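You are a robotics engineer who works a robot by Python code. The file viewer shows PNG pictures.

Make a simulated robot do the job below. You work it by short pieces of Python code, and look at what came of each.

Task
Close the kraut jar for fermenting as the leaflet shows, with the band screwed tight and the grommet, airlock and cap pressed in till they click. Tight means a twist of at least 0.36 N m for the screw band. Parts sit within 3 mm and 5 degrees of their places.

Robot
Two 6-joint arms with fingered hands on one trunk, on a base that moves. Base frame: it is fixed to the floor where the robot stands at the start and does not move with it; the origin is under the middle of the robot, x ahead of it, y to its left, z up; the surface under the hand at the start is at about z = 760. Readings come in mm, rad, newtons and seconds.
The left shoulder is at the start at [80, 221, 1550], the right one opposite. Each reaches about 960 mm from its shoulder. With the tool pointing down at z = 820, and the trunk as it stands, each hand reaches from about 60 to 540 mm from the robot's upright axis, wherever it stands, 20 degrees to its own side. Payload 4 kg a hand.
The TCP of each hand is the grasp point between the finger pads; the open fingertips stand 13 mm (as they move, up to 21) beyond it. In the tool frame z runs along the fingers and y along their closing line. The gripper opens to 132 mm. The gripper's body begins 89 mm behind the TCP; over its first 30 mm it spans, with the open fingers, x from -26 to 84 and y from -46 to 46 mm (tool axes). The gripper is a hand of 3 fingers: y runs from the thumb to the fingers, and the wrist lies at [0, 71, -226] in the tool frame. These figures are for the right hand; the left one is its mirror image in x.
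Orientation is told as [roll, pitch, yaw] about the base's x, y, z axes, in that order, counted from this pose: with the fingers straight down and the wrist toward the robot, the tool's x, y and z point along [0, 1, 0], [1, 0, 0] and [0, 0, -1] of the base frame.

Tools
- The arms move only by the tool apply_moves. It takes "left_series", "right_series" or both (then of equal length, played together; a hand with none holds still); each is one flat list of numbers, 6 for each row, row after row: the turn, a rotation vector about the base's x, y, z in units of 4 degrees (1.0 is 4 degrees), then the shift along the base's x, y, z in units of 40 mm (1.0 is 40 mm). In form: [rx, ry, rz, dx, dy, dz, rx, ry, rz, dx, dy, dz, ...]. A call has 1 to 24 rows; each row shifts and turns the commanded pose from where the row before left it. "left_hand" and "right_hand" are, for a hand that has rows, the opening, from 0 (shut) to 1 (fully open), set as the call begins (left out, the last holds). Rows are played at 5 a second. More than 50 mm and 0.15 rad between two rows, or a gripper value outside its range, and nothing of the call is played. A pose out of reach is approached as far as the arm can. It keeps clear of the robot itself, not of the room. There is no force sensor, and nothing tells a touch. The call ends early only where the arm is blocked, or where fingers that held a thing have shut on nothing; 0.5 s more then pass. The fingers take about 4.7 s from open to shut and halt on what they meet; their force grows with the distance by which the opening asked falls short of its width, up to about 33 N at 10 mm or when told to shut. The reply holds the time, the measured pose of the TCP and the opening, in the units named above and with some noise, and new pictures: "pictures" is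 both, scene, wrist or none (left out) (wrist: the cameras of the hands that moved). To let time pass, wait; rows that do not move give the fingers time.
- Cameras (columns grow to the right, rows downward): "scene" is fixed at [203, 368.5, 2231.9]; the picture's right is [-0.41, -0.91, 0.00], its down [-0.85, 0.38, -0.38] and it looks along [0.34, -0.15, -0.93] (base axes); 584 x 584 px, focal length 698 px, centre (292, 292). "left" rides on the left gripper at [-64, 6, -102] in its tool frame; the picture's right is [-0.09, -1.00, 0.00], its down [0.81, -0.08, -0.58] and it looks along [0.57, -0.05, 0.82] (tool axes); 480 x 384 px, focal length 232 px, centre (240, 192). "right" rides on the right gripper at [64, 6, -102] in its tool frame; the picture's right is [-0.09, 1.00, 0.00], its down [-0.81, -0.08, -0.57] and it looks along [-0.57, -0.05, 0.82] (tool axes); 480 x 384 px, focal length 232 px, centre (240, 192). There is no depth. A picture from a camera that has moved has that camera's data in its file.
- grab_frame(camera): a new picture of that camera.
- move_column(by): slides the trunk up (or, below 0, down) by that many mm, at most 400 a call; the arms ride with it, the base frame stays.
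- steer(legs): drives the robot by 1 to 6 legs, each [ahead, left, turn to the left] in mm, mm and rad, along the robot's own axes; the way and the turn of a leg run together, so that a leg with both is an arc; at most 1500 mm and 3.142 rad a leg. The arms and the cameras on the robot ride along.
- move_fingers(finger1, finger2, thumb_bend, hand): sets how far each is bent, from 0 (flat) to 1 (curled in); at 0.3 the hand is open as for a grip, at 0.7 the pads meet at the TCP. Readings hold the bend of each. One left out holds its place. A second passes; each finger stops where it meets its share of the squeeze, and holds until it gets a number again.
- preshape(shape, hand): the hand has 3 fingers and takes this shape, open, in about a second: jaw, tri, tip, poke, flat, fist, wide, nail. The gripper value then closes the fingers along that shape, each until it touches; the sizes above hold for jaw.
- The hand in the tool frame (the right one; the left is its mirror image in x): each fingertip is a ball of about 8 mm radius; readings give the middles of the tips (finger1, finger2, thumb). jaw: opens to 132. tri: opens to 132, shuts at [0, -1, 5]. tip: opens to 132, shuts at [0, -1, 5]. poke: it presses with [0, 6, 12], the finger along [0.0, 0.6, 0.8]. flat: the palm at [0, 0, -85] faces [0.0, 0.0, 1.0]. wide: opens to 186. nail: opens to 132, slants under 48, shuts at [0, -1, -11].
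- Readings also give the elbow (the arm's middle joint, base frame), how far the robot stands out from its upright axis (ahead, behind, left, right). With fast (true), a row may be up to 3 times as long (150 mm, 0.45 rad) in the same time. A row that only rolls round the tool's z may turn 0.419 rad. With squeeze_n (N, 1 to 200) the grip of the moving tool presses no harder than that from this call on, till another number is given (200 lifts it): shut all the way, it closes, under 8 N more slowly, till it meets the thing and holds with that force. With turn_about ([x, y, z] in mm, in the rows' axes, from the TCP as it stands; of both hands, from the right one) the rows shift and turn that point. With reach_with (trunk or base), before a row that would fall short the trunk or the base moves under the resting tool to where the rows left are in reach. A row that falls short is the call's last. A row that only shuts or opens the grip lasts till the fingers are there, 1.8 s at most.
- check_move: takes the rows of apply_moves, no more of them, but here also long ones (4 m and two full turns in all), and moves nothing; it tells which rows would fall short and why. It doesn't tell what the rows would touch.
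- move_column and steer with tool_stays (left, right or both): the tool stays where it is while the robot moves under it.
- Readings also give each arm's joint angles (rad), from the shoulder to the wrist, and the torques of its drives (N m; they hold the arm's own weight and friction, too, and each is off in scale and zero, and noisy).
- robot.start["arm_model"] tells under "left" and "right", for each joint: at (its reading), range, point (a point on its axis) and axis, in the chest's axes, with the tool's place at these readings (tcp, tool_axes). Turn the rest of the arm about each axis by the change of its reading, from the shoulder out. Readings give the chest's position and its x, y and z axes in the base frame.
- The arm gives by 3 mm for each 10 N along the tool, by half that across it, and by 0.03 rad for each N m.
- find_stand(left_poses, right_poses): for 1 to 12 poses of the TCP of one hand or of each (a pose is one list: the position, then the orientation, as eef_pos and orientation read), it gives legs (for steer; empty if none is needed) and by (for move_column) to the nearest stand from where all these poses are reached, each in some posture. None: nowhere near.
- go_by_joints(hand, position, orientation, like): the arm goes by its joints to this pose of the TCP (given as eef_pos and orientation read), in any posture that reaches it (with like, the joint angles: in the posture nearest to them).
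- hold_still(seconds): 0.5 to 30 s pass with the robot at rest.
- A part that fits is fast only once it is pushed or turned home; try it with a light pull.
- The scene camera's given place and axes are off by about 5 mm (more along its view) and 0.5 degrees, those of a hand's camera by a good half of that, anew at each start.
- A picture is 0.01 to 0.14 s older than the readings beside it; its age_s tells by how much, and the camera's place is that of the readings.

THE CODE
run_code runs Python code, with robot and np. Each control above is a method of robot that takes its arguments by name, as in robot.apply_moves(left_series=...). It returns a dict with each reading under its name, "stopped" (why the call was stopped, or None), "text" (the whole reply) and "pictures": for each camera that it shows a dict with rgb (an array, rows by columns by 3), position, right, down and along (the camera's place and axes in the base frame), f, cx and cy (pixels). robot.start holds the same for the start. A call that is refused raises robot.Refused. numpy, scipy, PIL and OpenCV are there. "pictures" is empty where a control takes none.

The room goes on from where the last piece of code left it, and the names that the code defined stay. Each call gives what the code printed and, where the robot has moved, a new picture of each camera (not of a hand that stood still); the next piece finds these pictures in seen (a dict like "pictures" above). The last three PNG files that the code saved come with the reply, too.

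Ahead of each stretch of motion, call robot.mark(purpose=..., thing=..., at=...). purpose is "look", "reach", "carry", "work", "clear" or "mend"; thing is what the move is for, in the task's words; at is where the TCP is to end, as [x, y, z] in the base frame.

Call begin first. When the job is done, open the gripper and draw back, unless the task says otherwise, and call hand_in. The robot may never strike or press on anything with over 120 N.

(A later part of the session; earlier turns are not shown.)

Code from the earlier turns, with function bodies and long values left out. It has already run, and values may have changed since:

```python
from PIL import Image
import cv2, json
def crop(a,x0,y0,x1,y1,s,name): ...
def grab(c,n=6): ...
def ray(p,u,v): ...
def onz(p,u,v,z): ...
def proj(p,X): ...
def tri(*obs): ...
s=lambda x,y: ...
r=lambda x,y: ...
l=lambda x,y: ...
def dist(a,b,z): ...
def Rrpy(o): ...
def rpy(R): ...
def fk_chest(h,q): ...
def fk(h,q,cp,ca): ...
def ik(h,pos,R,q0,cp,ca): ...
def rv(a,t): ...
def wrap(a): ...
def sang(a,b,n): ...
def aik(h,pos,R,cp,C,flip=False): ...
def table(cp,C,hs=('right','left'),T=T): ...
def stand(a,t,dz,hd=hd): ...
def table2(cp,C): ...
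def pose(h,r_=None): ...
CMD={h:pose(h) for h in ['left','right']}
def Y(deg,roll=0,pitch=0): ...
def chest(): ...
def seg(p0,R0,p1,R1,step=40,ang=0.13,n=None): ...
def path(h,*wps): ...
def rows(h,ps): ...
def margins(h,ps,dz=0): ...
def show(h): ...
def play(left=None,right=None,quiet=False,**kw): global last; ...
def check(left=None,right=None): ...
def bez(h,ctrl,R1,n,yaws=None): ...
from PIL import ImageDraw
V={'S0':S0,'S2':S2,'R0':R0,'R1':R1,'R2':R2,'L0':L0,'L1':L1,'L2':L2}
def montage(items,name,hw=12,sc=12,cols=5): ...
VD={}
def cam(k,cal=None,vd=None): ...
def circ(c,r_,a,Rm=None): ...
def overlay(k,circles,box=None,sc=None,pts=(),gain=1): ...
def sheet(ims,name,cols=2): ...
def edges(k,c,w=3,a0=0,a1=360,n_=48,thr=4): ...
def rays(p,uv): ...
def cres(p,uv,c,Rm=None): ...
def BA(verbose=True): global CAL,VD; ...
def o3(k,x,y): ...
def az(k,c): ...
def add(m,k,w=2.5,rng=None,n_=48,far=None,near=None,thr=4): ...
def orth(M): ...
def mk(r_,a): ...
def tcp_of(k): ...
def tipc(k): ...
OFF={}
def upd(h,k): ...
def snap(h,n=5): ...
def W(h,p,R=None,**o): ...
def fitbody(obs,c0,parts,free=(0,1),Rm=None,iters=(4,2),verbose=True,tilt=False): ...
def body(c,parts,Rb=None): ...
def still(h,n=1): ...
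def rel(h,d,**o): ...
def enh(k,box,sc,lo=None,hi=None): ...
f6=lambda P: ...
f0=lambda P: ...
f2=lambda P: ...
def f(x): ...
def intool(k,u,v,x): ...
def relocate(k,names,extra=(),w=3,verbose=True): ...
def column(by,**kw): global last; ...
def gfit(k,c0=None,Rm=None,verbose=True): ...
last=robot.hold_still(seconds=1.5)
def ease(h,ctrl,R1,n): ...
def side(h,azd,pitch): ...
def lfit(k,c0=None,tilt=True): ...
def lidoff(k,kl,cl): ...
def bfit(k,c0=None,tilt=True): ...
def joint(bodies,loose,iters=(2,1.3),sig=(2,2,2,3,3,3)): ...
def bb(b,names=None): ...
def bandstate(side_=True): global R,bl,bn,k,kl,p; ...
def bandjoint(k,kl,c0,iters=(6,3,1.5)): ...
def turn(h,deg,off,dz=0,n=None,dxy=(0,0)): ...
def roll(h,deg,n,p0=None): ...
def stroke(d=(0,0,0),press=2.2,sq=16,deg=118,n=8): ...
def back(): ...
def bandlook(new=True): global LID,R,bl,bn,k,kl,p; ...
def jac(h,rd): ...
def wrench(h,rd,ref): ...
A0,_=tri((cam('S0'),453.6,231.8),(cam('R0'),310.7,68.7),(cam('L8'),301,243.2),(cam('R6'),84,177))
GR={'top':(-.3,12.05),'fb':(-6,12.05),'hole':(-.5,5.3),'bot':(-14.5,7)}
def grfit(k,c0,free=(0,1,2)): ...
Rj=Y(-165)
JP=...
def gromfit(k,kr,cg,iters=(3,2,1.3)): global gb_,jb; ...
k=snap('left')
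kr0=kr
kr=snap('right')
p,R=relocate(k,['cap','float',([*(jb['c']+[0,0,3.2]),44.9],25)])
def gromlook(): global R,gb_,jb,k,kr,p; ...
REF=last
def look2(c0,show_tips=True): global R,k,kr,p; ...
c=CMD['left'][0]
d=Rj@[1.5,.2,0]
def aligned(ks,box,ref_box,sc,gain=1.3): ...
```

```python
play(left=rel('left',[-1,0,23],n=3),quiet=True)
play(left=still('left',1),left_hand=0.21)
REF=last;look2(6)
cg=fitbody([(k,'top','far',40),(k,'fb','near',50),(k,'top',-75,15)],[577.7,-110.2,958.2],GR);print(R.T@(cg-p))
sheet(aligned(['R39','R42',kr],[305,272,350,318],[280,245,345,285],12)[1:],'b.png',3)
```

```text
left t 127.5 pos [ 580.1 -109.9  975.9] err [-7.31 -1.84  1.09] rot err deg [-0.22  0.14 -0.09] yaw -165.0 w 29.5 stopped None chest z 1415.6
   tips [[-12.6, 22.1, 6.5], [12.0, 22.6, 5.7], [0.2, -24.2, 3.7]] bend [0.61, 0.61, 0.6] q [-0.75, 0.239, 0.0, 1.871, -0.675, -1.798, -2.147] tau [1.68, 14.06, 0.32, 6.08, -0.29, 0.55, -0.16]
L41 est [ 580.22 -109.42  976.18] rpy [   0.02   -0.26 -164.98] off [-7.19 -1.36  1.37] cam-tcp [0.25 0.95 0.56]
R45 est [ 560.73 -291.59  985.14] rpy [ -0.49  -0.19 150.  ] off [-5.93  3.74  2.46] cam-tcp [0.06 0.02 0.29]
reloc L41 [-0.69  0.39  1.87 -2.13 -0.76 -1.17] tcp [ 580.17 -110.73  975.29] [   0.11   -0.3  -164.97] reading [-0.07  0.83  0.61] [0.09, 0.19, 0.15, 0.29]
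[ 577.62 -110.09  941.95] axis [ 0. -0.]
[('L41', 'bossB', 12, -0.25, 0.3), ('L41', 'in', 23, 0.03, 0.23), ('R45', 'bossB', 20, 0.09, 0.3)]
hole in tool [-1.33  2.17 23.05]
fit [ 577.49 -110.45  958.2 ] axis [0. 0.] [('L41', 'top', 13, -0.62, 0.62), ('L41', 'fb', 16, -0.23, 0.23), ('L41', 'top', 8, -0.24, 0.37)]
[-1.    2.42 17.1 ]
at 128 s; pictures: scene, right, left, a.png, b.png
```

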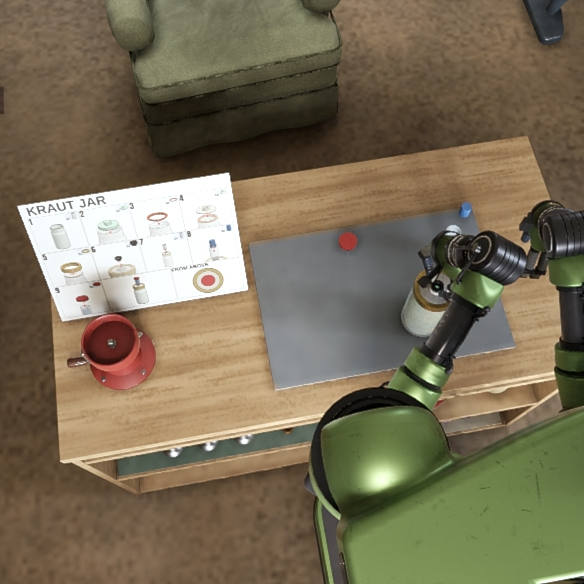

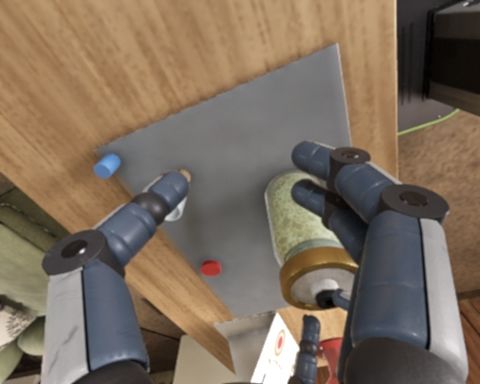

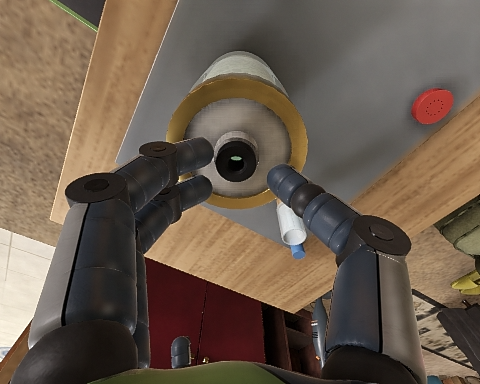

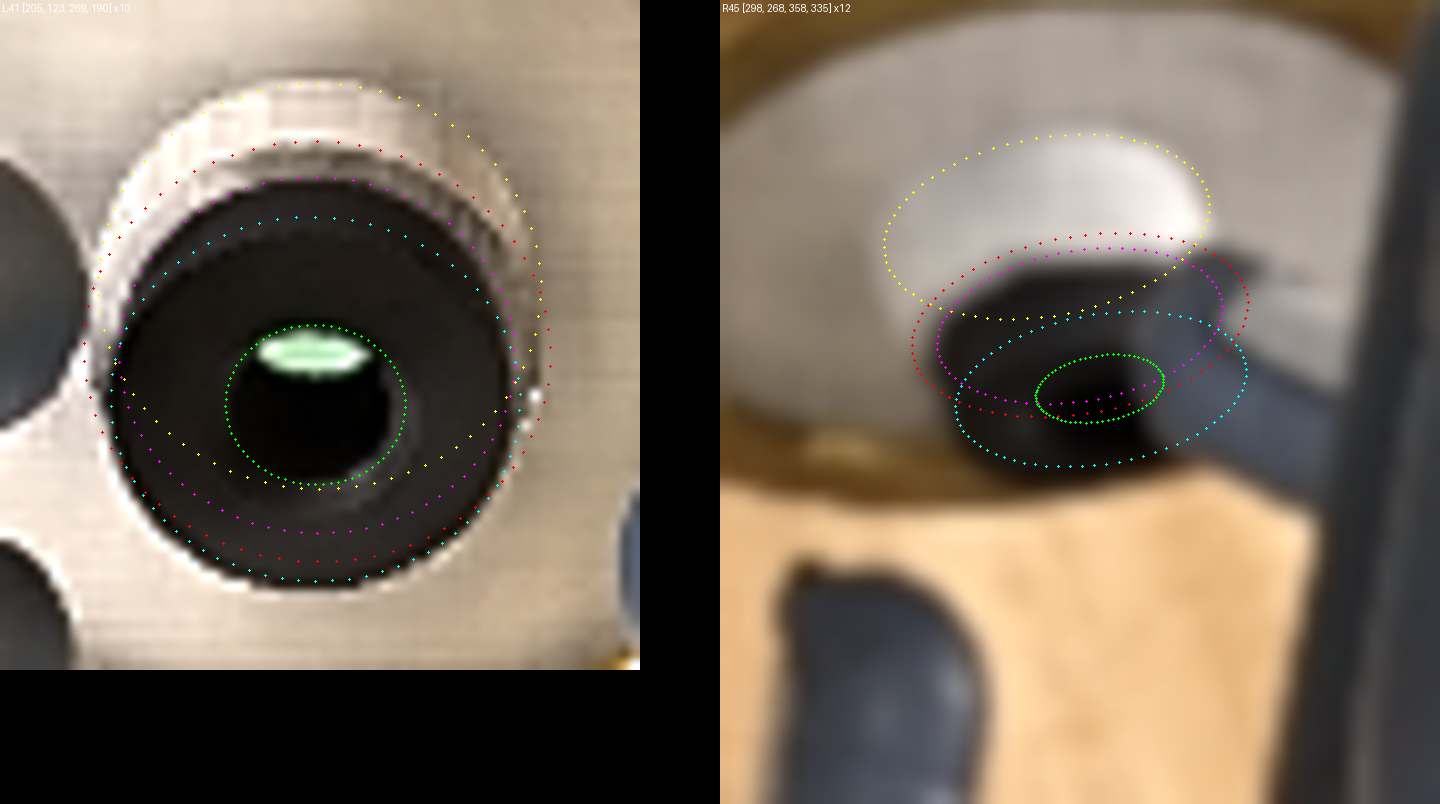

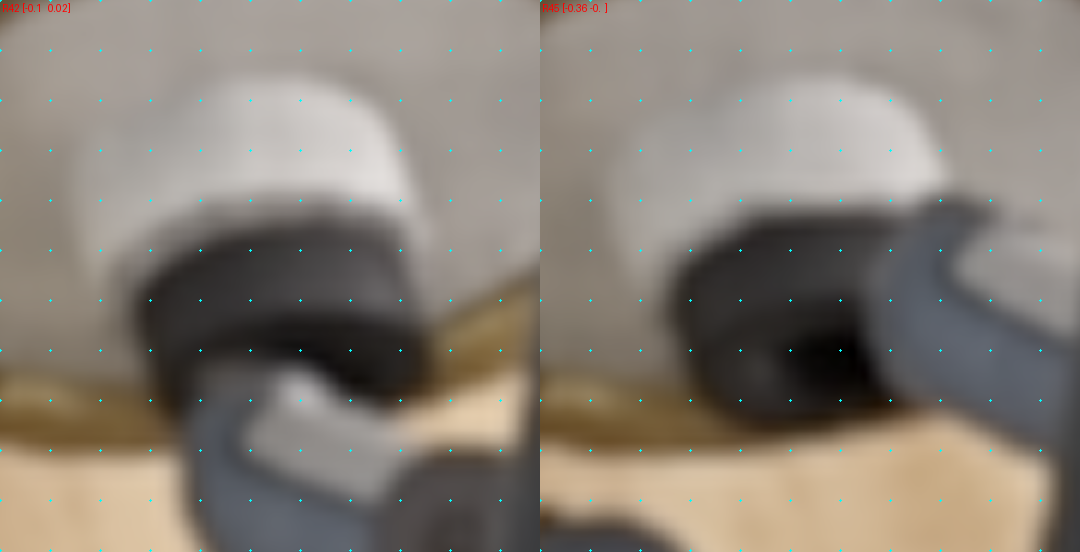

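```python
play(left=rel('left',[-.5,0,-13],n=2),quiet=True)
play(left=still('left',1),left_hand=0.0,squeeze_n=8);REF=last;look2(6);ka=kr;print(p)
play(left=rel('left',[0,0,3.5],n=2))
print('wrench',wrench('left',last,REF));look2(6)
cg=fitbody([(k,'top','far',30),(k,'fb',-35,35)],[577.7,-110.2,958.2],GR)
sheet(aligned(['R39',ka,kr],[305,272,350,318],[280,245,345,285],12)[1:],'b.png',3)
```

```text
left t 129.9 pos [ 579.9 -108.4  962.5] err [-7.01 -0.34  0.69] rot err deg [-0.22  0.14 -0.09] yaw -165.0 w 18.8 stopped None chest z 1415.6
   tips [[-12.2, 16.3, 5.8], [12.3, 14.3, 4.4], [-0.4, -17.0, 2.7]] bend [0.65, 0.66, 0.64] q [-0.752, 0.223, 0.0, 1.852, -0.67, -1.772, -2.124] tau [1.81, 14.1, 0.31, 6.52, -0.39, 0.63, -0.17]
L42 est [ 580.26 -108.39  962.34] rpy [   0.03   -0.27 -164.94] off [-6.65 -0.32  0.53] cam-tcp [ 0.72  0.03 -0.31]
R46 est [ 560.33 -291.44  984.74] rpy [ -0.49  -0.2  150.  ] off [-6.34  3.9   2.06] cam-tcp [ 1.06 -0.28  0.69]
reloc L42 [-1.54  1.16  1.22 -1.1  -1.52 -1.44] tcp [ 579.6  -110.63  961.94] [   0.09   -0.36 -164.92] reading [0.3  2.23 0.56] [0.08, 0.12, 0.17, 0.41]
[ 577.87 -110.27  941.63] axis [ 0. -0.]
[('L42', 'bossB', 12, -0.26, 0.31), ('L42', 'in', 23, 0.1, 0.28), ('R46', 'bossB', 16, 0.16, 0.44)]
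hole in tool [-0.81  1.52 10.01]
[ 579.6  -110.63  961.94]
left t 130.6 pos [ 579.7 -108.   964.4] err [-7.21  0.06 -0.91] rot err deg [-0.22  0.14 -0.09] yaw -165.0 w 17.3 stopped None chest z 1415.5
   tips [[-12.2, 16.3, 5.8], [12.3, 14.3, 4.4], [-0.4, -17.0, 2.7]] bend [0.65, 0.66, 0.64] q [-0.75, 0.223, 0.0, 1.855, -0.67, -1.773, -2.128] tau [1.77, 15.78, 0.4, 8.06, -0.78, 0.68, -0.24]
wrench [-0.82  0.83  4.55  0.   -0.19 -0.01]
L43 est [ 580.2  -108.84  964.53] rpy [   0.02   -0.31 -164.97] off [-6.71 -0.78 -0.78] cam-tcp [ 1.01 -1.68  0.25]
R47 est [ 560.42 -291.63  984.6 ] rpy [ -0.49  -0.2  150.  ] off [-6.24  3.7   1.91] cam-tcp [ 1.05 -0.26  0.59]
reloc L43 [-0.99 -0.73  1.14 -0.82 -0.82 -1.21] tcp [ 579.72 -110.2   963.36] [   0.04   -0.4  -164.96] reading [-0.02  2.2   1.04] [0.1, 0.13, 0.11, 0.44]
[ 577.74 -110.12  941.89] axis [ 0. -0.]
[('L43', 'bossB', 11, -0.26, 0.36), ('L43', 'in', 23, 0.06, 0.22), ('R47', 'bossB', 17, -0.02, 0.29)]
hole in tool [-0.6   1.81 11.18]
fit [ 579.78 -110.04  958.2 ] axis [0. 0.] [('L43', 'top', 10, -0.1, 0.89), ('L43', 'fb', 10, -0.21, 0.62)]
at 131 s; pictures: scene, left, a.png, b.png
```

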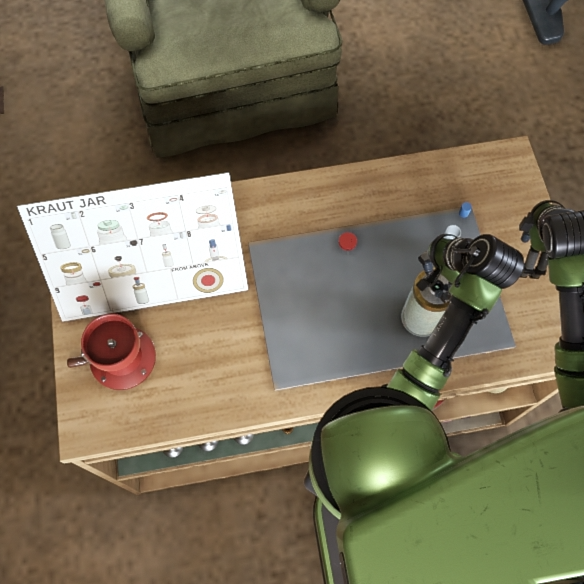

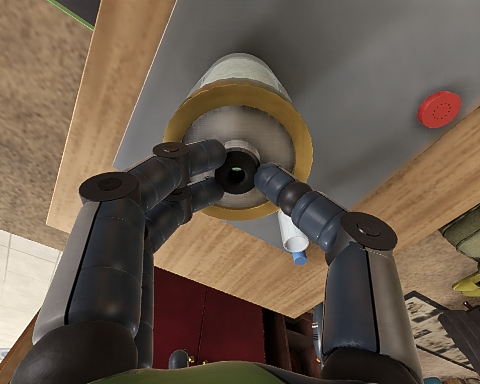

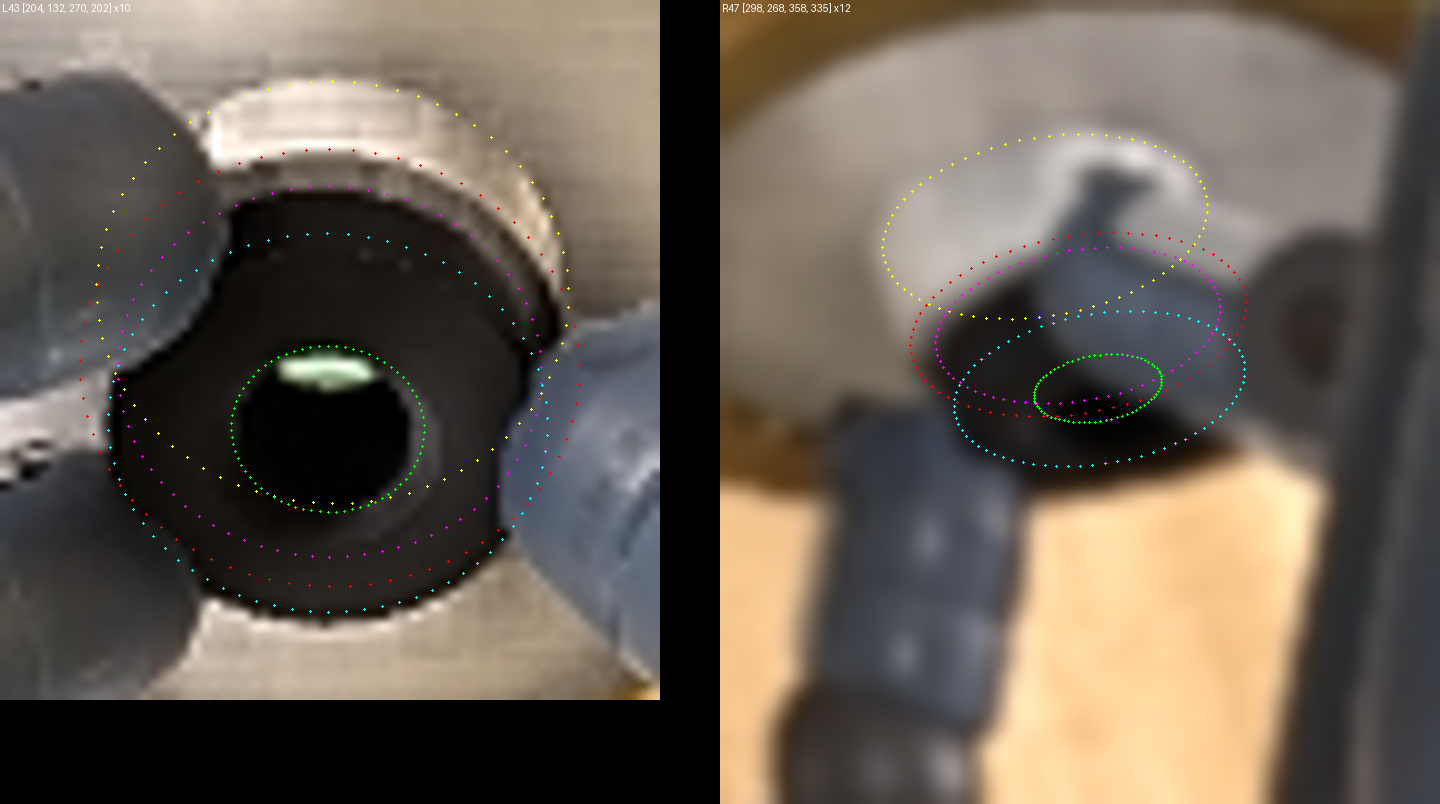

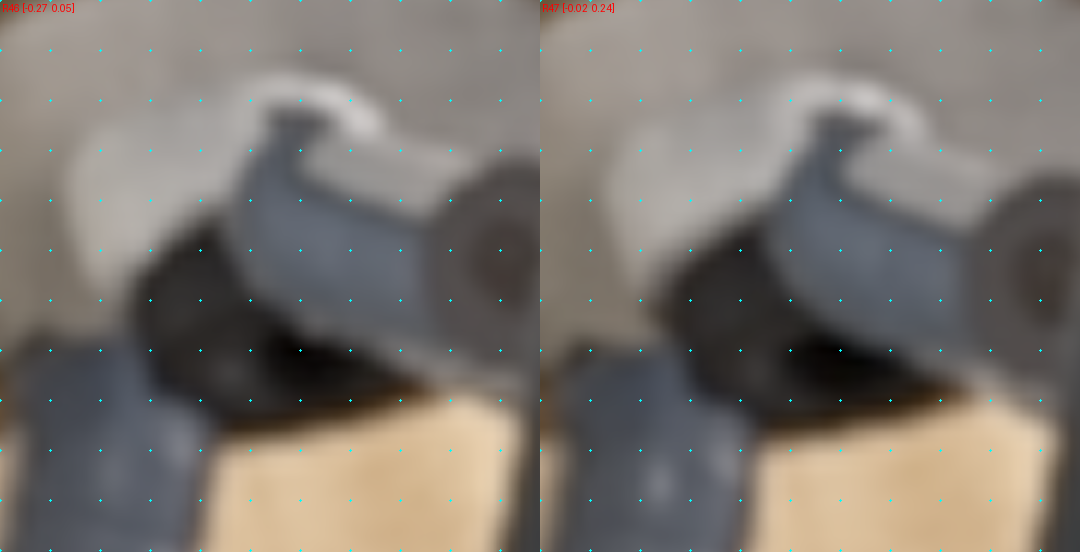

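```python
robot.mark(purpose='clear',thing='grommet',at=[503,20,950])
OFF['left']=np.array([-7,-1,1.]);Rs=side('right',-60,62);e=W('left',[503,20,952],Rs);c=CMD['left'][0]
pl=path('left',(c+[0,0,-1.5],None,dict(n=2)),(c+[0,0,22],None,dict(n=1)))
sv=CMD['left'];CMD['left']=pl[-1];pl+=ease('left',[c+[-30,50,35],e[0]],e[1],8);CMD['left']=sv
AL={'top':(0,17.3),'tin':(0,15.0),'bot':(-59,17.3),'wood':(-85,14)}
A1=fitbody([(k_,'top','far',80) for k_ in ['R0','R6','R9','R10','L12','R7','R17','S0']],A0,AL,free=(0,1,2),iters=(2,1.5))
Rr=Y(138);ga=np.r_[A1[:2],817]-Rr@[1.2,1.3,0];OFF['right']=np.array([-6.3,4,1.5])
e=W('right',ga+[0,0,62],Rr);pr=still('right',2)+ease('right',[W('right',[690,-250,960])[0],e[0]],e[1],9)
print(margins('left',pl),margins('right',pr))
t_=robot.check_move(left_series=rows('left',pl),right_series=rows('right',pr));print(t_['text']);assert 'every row is in reach' in t_['text']
play(left=pl,right=pr,left_hand=0.45,right_hand=0.39)
k=snap('right');kl=snap('left');p,R=tcp_of(k)
A2=fitbody([(k,'top','far',110),(k,'wood','near',40)],A1,AL);print(R.T@(A2-p))
JC=np.array([577.7,-110.2,941.9]);JP.update(gt=(16.8,12.05),gb=(10.8,12.05),gh=(16.5,5.3))
sheet([overlay(k,body(A2,AL)+tipc(k),sc=6),overlay(kl,body(JC,JP),sc=9)],'a.png')
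```

```text
fit [ 708.05 -241.84  852.8 ] axis [0. 0.] [('R0', 'top', 26, 0.24, 0.24), ('R6', 'top', 26, -0.09, 0.21), ('R9', 'top', 26, 0.02, 0.2), ('R10', 'top', 26, -0.16, 0.25), ('L12', 'top', 26, 0.29, 0.29), ('R7', 'top', 26, 0.02, 0.11), ('R17', 'top', 26, -0.2, 0.31), ('S0', 'top', 26, 0.1, 0.1)]
[0.25 0.25 0.2  0.21 0.22 0.24 0.29 0.29 0.24 0.2  0.18] [0.11 0.11 0.15 0.21 0.27 0.33 0.4  0.46 0.52 0.57 0.6 ]
every row is in reach
left fingertips at the last pose, as now bent (base frame): [[486.0, 20.0, 943.0], [497.0, 2.0, 954.0], [519.0, 28.0, 950.0]]
right fingertips at the last pose, as now bent (base frame): [[676.0, -226.0, 875.0], [691.0, -208.0, 875.0], [737.0, -266.0, 876.0]]
left t 134.4 pos [505.5  20.6 953.6] err [-4.5 -0.4  2.6] rot err deg [-0.27 -0.17 -0.27] yaw -150.2 w 59.2 stopped None chest z 1415.3
   tips [[-11.6, 37.8, 5.3], [12.0, 38.0, 5.2], [-0.1, -37.9, 4.1]] bend [0.52, 0.52, 0.52] q [-0.714, -0.459, 0.0, 2.403, -0.667, -1.424, -1.564] tau [2.06, 0.67, 0.45, 6.64, -0.23, 0.82, -0.14]
right t 134.4 pos [ 710.7 -239.7  877.5] err [-5.42  6.12  0.  ] rot err deg [-0.    0.37  0.04] yaw 138.0 w 52.1 stopped None chest z 1415.3
   tips [[12.0, 34.5, 4.7], [-12.5, 33.5, 4.9], [0.6, -34.6, 3.3]] bend [0.55, 0.54, 0.54] q [-0.234, 0.307, 0.0, 1.475, -0.466, -1.258, -2.4] tau [0.21, 15.0, -0.02, 6.4, -0.38, 0.47, 0.31]
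R48 est [ 710.23 -241.    877.26] rpy [  0.51  -0.15 138.06] off [-5.89  4.82 -0.24] cam-tcp [-0.94 -2.6  -0.47]
L44 est [505.12  20.96 953.1 ] rpy [  28.26    0.32 -150.18] off [-4.88 -0.04  2.1 ] cam-tcp [-0.76  0.72 -1.01]
fit [ 707.53 -243.85  852.8 ] axis [0. 0.] [('R48', 'top', 36, 0.15, 0.15), ('R48', 'wood', 11, 0.47, 0.47)]
[ 2.43  0.55 24.25]
at 134 s; pictures: scene, right, left
```

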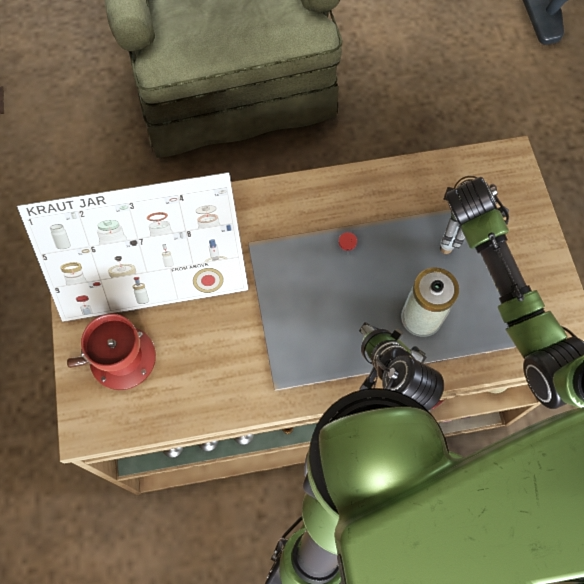

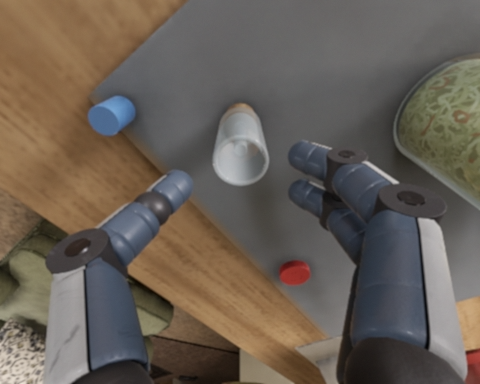

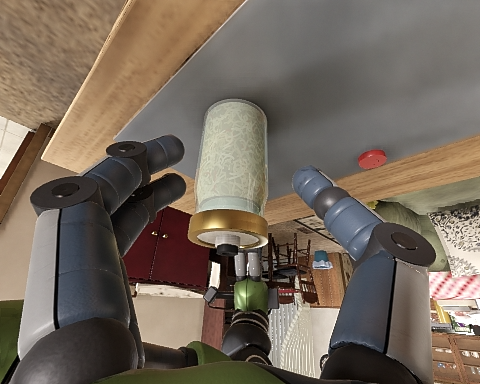

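```python
p,R=relocate(k,['cap','float',([*A1,17.3],110)])
A2=fitbody([(k,'top','far',110),(k,'wood','near',40)],A1,AL)
ga=np.r_[A2[:2],816]-Rr@[1.0,1.3,0]
robot.mark(purpose='reach',thing='airlock',at=list(ga))
play(right=path('right',W('right',ga,Rr,n=4)),right_hand=0.34)
k=snap('right');p,R=relocate(k,['cap','float'])
def afit(k,c0,Rm=None):
    p,R=tcp_of(k)
    c,Rb=fitbody([(k,'top','far',100),(k,'bot','near',75)],c0,AL,free=(0,1,2),tilt=True,Rm=Rm,iters=(5,2.5,1.5));print('in tool top',R.T@(c-p),'bottom',R.T@(c-59*Rb[:,2]-p));return c,Rb
ca,Ra=afit(k,A2)
sheet([overlay(k,body(ca,AL,Ra)+tipc(k),sc=6)],'a.png')
```

```text
reloc R48 [ 1.18  1.72  0.81  1.92 -1.02 -0.44] tcp [ 710.28 -240.39  877.22] [  0.61  -0.14 138.09] reading [0.42 0.69 0.28] [0.22, 0.09, 0.11]
fit [ 708.08 -241.93  852.8 ] axis [0. 0.] [('R48', 'top', 36, 0.11, 0.11), ('R48', 'wood', 11, 0.29, 0.29)]
right t 135.7 pos [ 709.8 -240.5  818.2] err [-5.75  6.98  1.92] rot err deg [-0.01  0.34 -0.27] yaw 137.6 w 44.9 stopped None chest z 1415.3
   tips [[11.8, 30.0, 4.6], [-11.8, 30.5, 5.0], [-0.5, -30.4, 4.4]] bend [0.56, 0.57, 0.56] q [-0.232, 0.297, 0.0, 1.318, -0.499, -1.103, -2.304] tau [0.28, 15.22, 0.11, 6.27, -0.49, 0.43, 0.28]
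R49 est [ 710.39 -241.17  818.13] rpy [ -0.12   0.09 137.62] off [-5.16  6.31  1.85] cam-tcp [ 1.18 -1.34 -0.14]
reloc R49 [ 0.72 -0.67  0.82  1.12  0.55 -0.59] tcp [ 710.32 -241.39  816.92] [ -0.06   0.11 137.67] reading [-0.52  0.89  1.28] [0.18, 0.1]
fit [ 710.16 -240.98  851.26] axis [1.36 1.3 ] [('R49', 'top', 33, -0.01, 0.21), ('R49', 'bot', 23, -0.03, 0.14)]
in tool top [ -0.23   0.33 -34.34] bottom [ 1.77  0.57 24.63]
at 136 s; pictures: scene, right, a.png
```

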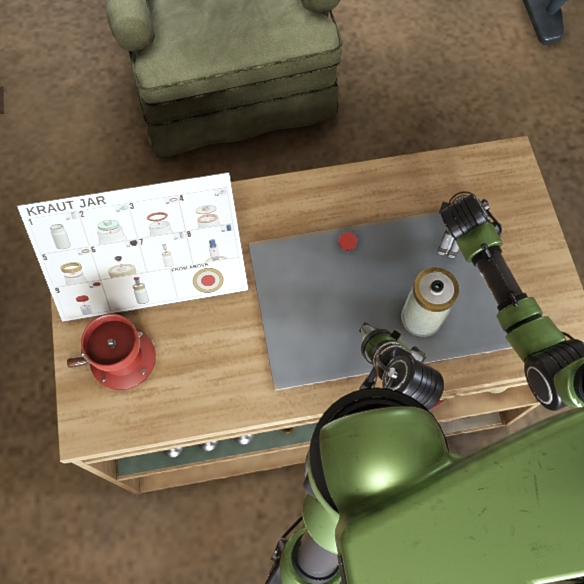

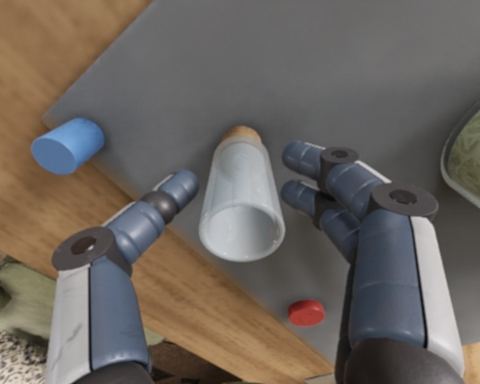

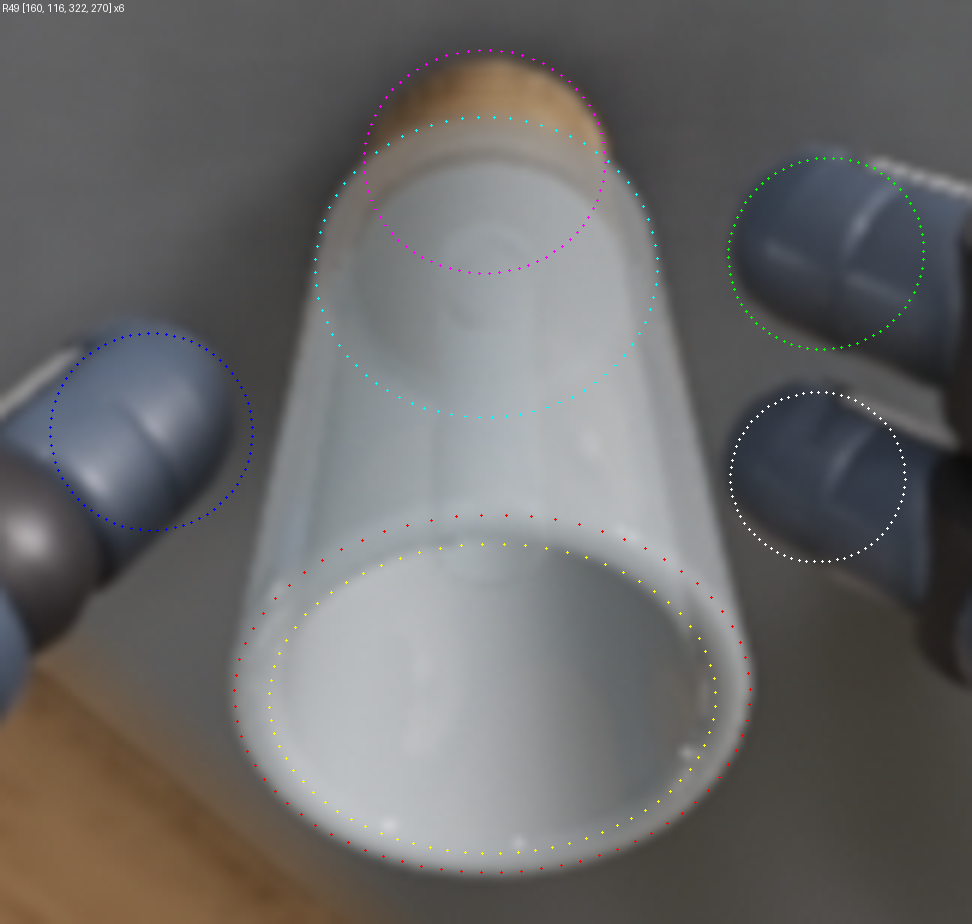

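```python
play(right=rel('right',Rr@[.5,-.8,0],n=1)*4,right_hand=0,squeeze_n=22)
k=snap('right');p,R=relocate(k,['cap','float']);ca,Ra=afit(k,ca,Ra);ha=R.T@(ca-p);REF=last
robot.mark(purpose='carry',thing='airlock',at=[579,-110,984])
play(right=rel('right',[0,0,45],n=4));print(wrench('right',last,REF))
k=snap('right');p,R=relocate(k,['cap','float']);ca,Ra=afit(k,p+R@ha,Ra);ks=snap('scene')
sheet([overlay(k,body(ca,AL,Ra)[:3]+body(A2,AL)[3:],sc=6),overlay(ks,body(A2,AL)[3:],box=[425,205,485,275],sc=12)],'a.png')
```

```text
right t 137.4 pos [ 708.7 -243.3  818. ] err [-7.11  5.09  1.72] rot err deg [ 0.07  0.26 -0.27] yaw 137.6 w 28.3 stopped None chest z 1415.3
   tips [[12.4, 21.6, 5.2], [-11.8, 21.0, 4.4], [0.0, -20.7, 2.5]] bend [0.62, 0.62, 0.61] q [-0.229, 0.297, 0.0, 1.318, -0.497, -1.101, -2.307] tau [1.34, 16.34, -0.15, 6.66, -0.49, 0.44, 0.26]
R50 est [ 708.89 -243.29  818.21] rpy [ -0.21   0.09 137.67] off [-6.92  5.09  1.93] cam-tcp [0.38 0.01 0.42]
reloc R50 [-0.32  0.09  1.54  0.81 -0.59 -0.14] tcp [ 709.99 -242.98  817.16] [ -0.14   0.15 137.71] reading [-1.29 -0.32  0.84] [0.12, 0.01]
fit [ 708.22 -240.24  852.32] axis [-0.33  2.55] [('R50', 'top', 33, 0.01, 0.21), ('R50', 'bot', 21, -0.04, 0.2)]
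in tool top [ -0.92   3.06 -35.16] bottom [ 0.94  1.21 23.78]
right t 138.7 pos [ 710.  -241.9  863.6] err [-5.81  6.49  2.32] rot err deg [-0.    0.18 -0.27] yaw 137.6 w 28.3 stopped None chest z 1415.3
   tips [[12.4, 21.6, 5.2], [-11.8, 21.0, 4.4], [0.0, -20.7, 2.5]] bend [0.62, 0.62, 0.61] q [-0.227, 0.295, 0.0, 1.456, -0.469, -1.222, -2.375] tau [0.83, 15.43, 0.28, 6.58, -0.3, 0.32, 0.23]
[-2.39  0.94  0.04 -0.03 -0.39  0.13]
R51 est [ 709.79 -242.43  864.5 ] rpy [ -0.16   0.17 137.62] off [-6.02  5.96  3.22] cam-tcp [-0.42 -1.05  1.81]
reloc R51 [-0.2  -0.37  0.47  0.81 -0.23 -0.48] tcp [ 709.66 -243.2   864.76] [ -0.03   0.19 137.64] reading [ 0.34  1.3  -1.16] [0.13, 0.09]
fit [ 707.74 -240.29  899.95] axis [-0.38  2.86] [('R51', 'top', 33, -0.0, 0.29), ('R51', 'bot', 22, -0.0, 0.15)]
in tool top [ -0.88   3.26 -35.2 ] bottom [ 1.06  1.18 23.73]
at 139 s; pictures: scene, right, a.png
```

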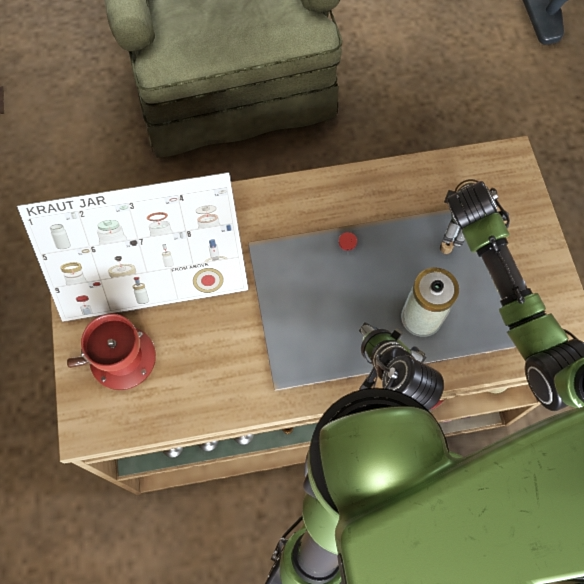

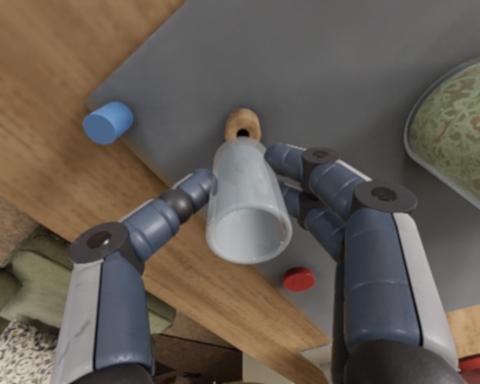

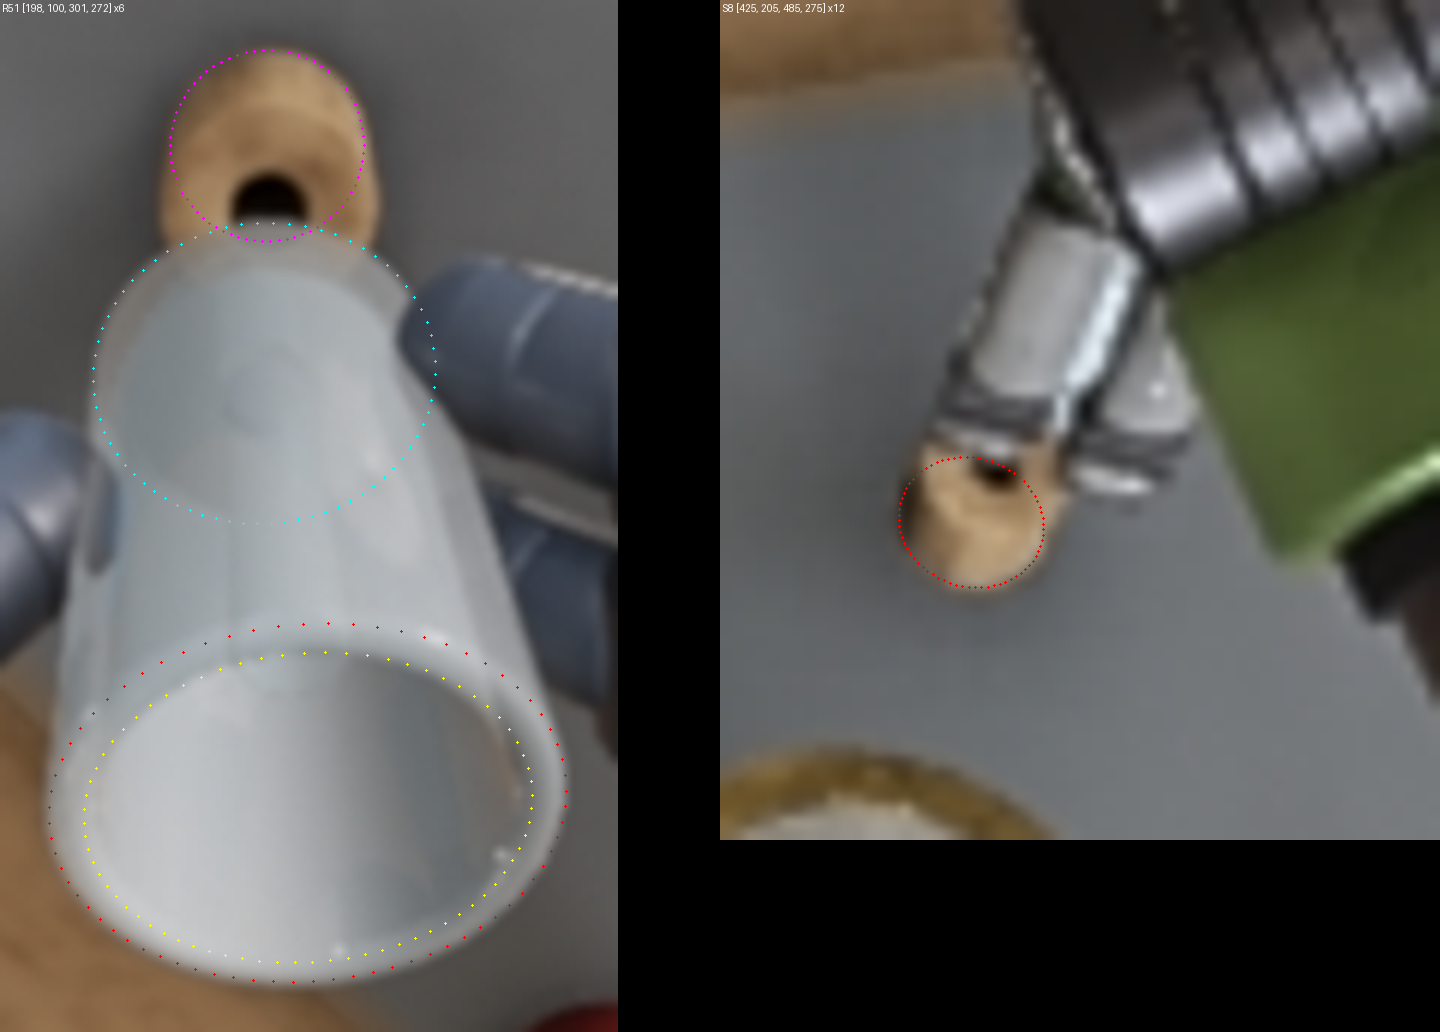

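```python
Ra_=Y(136)@rv([1,0,0],np.radians(-2.3));hbot=np.array([1.0,1.2,23.7])
e=W('right',np.r_[JC[:2],993]-Ra_@hbot,Ra_);c=CMD['right'][0]
pr=ease('right',[c+[0,0,120],[660,-190,1040],e[0]+[15,-15,8],e[0]],e[1],12)
print(margins('right',pr));print([np.round(x[0]+OFF['right']).tolist() for x in pr])
t_=robot.check_move(right_series=rows('right',pr));print(t_['text']);assert 'every row is in reach' in t_['text']
play(right=pr)
k=snap('right');kl=snap('left');p,R=relocate(k,['cap','float',([*(JC+[0,0,3.7]),34.2],180)]);ca,Ra=afit(k,p+R@ha)
sheet([overlay(k,body(ca,AL,Ra)[:3]+body(JC,JP),sc=5),overlay(kl,body(ca,AL)[:3]+body(JC,JP),sc=7)],'a.png')
```

```text
[0.59 0.56 0.54 0.5  0.41 0.33 0.27 0.23 0.2  0.18 0.18 0.17]
[[709.0, -242.0, 888.0], [705.0, -239.0, 917.0], [697.0, -230.0, 947.0], [686.0, -219.0, 973.0], [670.0, -202.0, 996.0], [652.0, -184.0, 1011.0], [633.0, -164.0, 1020.0], [616.0, -147.0, 1023.0], [602.0, -133.0, 1023.0], [591.0, -122.0, 1021.0], [584.0, -115.0, 1018.0], [580.0, -111.0, 1017.0]]
every row is in reach
right fingertips at the last pose, as now bent (base frame): [[557.0, -105.0, 1011.0], [573.0, -88.0, 1011.0], [595.0, -126.0, 1012.0]]
right t 141.4 pos [ 580.5 -111.7 1015.6] err [-5.6   4.47  2.44] rot err deg [ 0.16  0.13 -0.02] yaw 136.2 w 28.3 stopped None chest z 1415.3
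   tips [[12.4, 21.6, 5.2], [-11.8, 21.0, 4.4], [0.0, -20.7, 2.5]] bend [0.62, 0.63, 0.61] q [-0.55, 0.175, 0.0, 2.101, -0.59, -1.861, -2.365] tau [0.99, 12.06, 0.13, 5.18, -0.31, 0.33, 0.32]
R52 est [ 580.99 -112.38 1015.39] rpy [ -0.32  -2.39 136.29] off [-5.11  3.78  2.23] cam-tcp [ 0.97 -1.37 -0.42]
L45 est [504.71  21.67 952.98] rpy [  28.11    0.25 -150.16] off [-5.29  0.67  1.98] cam-tcp [-0.58 -0.26  0.56]
reloc R52 [ 0.43  1.03  0.35  0.83 -0.45 -0.17] tcp [ 581.95 -112.17 1015.45] [ -0.25  -2.34 136.32] reading [-1.45  0.47  0.15] [0.16, 0.1, 0.71]
fit [ 582.37 -109.96 1049.88] axis [ 2.78 -1.62] [('R52', 'top', 32, -0.01, 0.33), ('R52', 'bot', 20, 0.0, 0.33)]
in tool top [ -2.04   2.63 -34.35] bottom [-1.01  3.43 24.64]
at 141 s; pictures: scene, right, a.png
```

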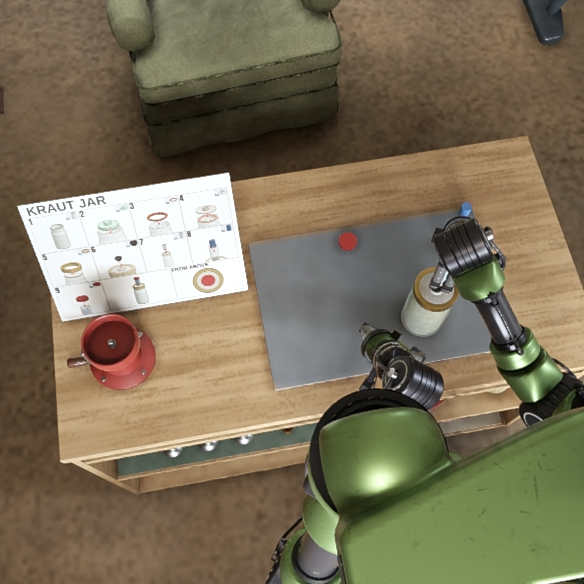

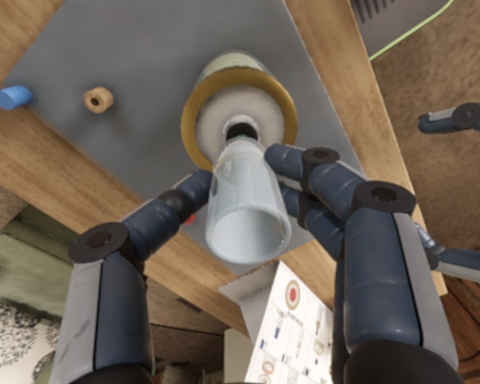

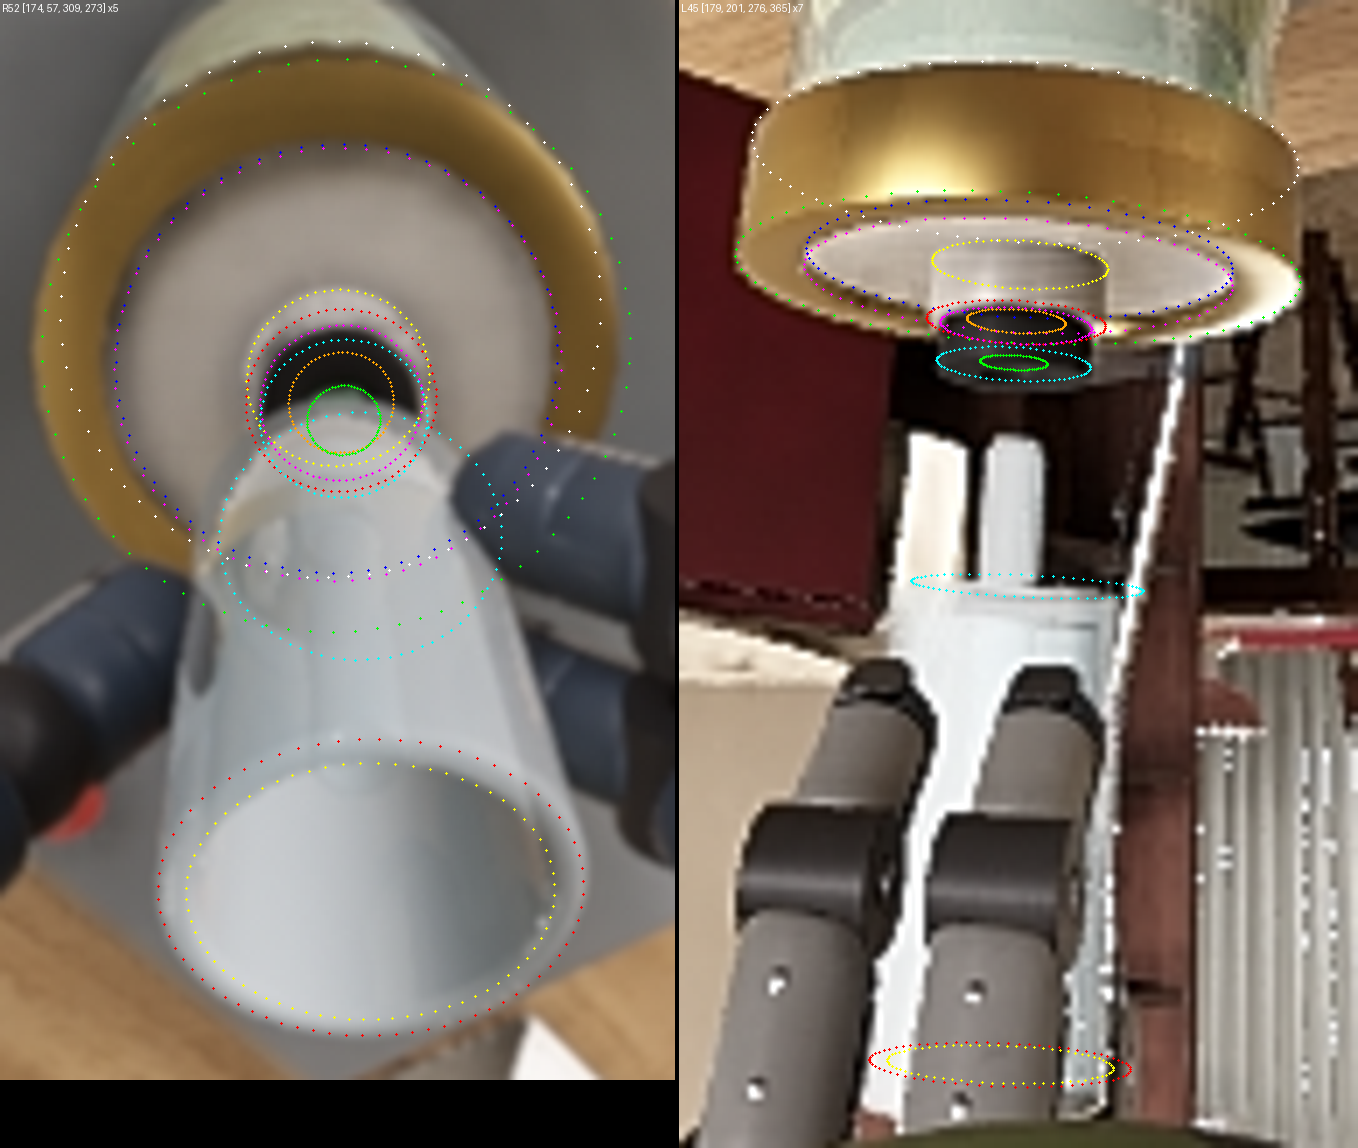

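```python
k=snap('right');kl=snap('left');ks=snap('scene')
print(k,kl,ks)
def up(k,box=None,sc=2,g=.8):
    a=V[k]['rgb'];a=(np.clip(a/255.,0,1)**g*255).astype(np.uint8);im=Image.fromarray(a)
    if box: im=im.crop(box)
    return im.resize((im.width*sc,im.height*sc),Image.BICUBIC)
up(k).save('a.png');up(kl).save('b.png');up(ks).save('c.png')
```

```text
R53 est [ 580.99 -112.38 1015.39] rpy [ -0.32  -2.39 136.29] off [-5.11  3.78  2.23] cam-tcp [ 0.97 -1.37 -0.42]
L46 est [504.71  21.67 952.98] rpy [  28.11    0.25 -150.16] off [-5.29  0.67  1.98] cam-tcp [-0.58 -0.26  0.56]
R53 L46 S9
at 141 s; pictures: a.png, b.png, c.png
```

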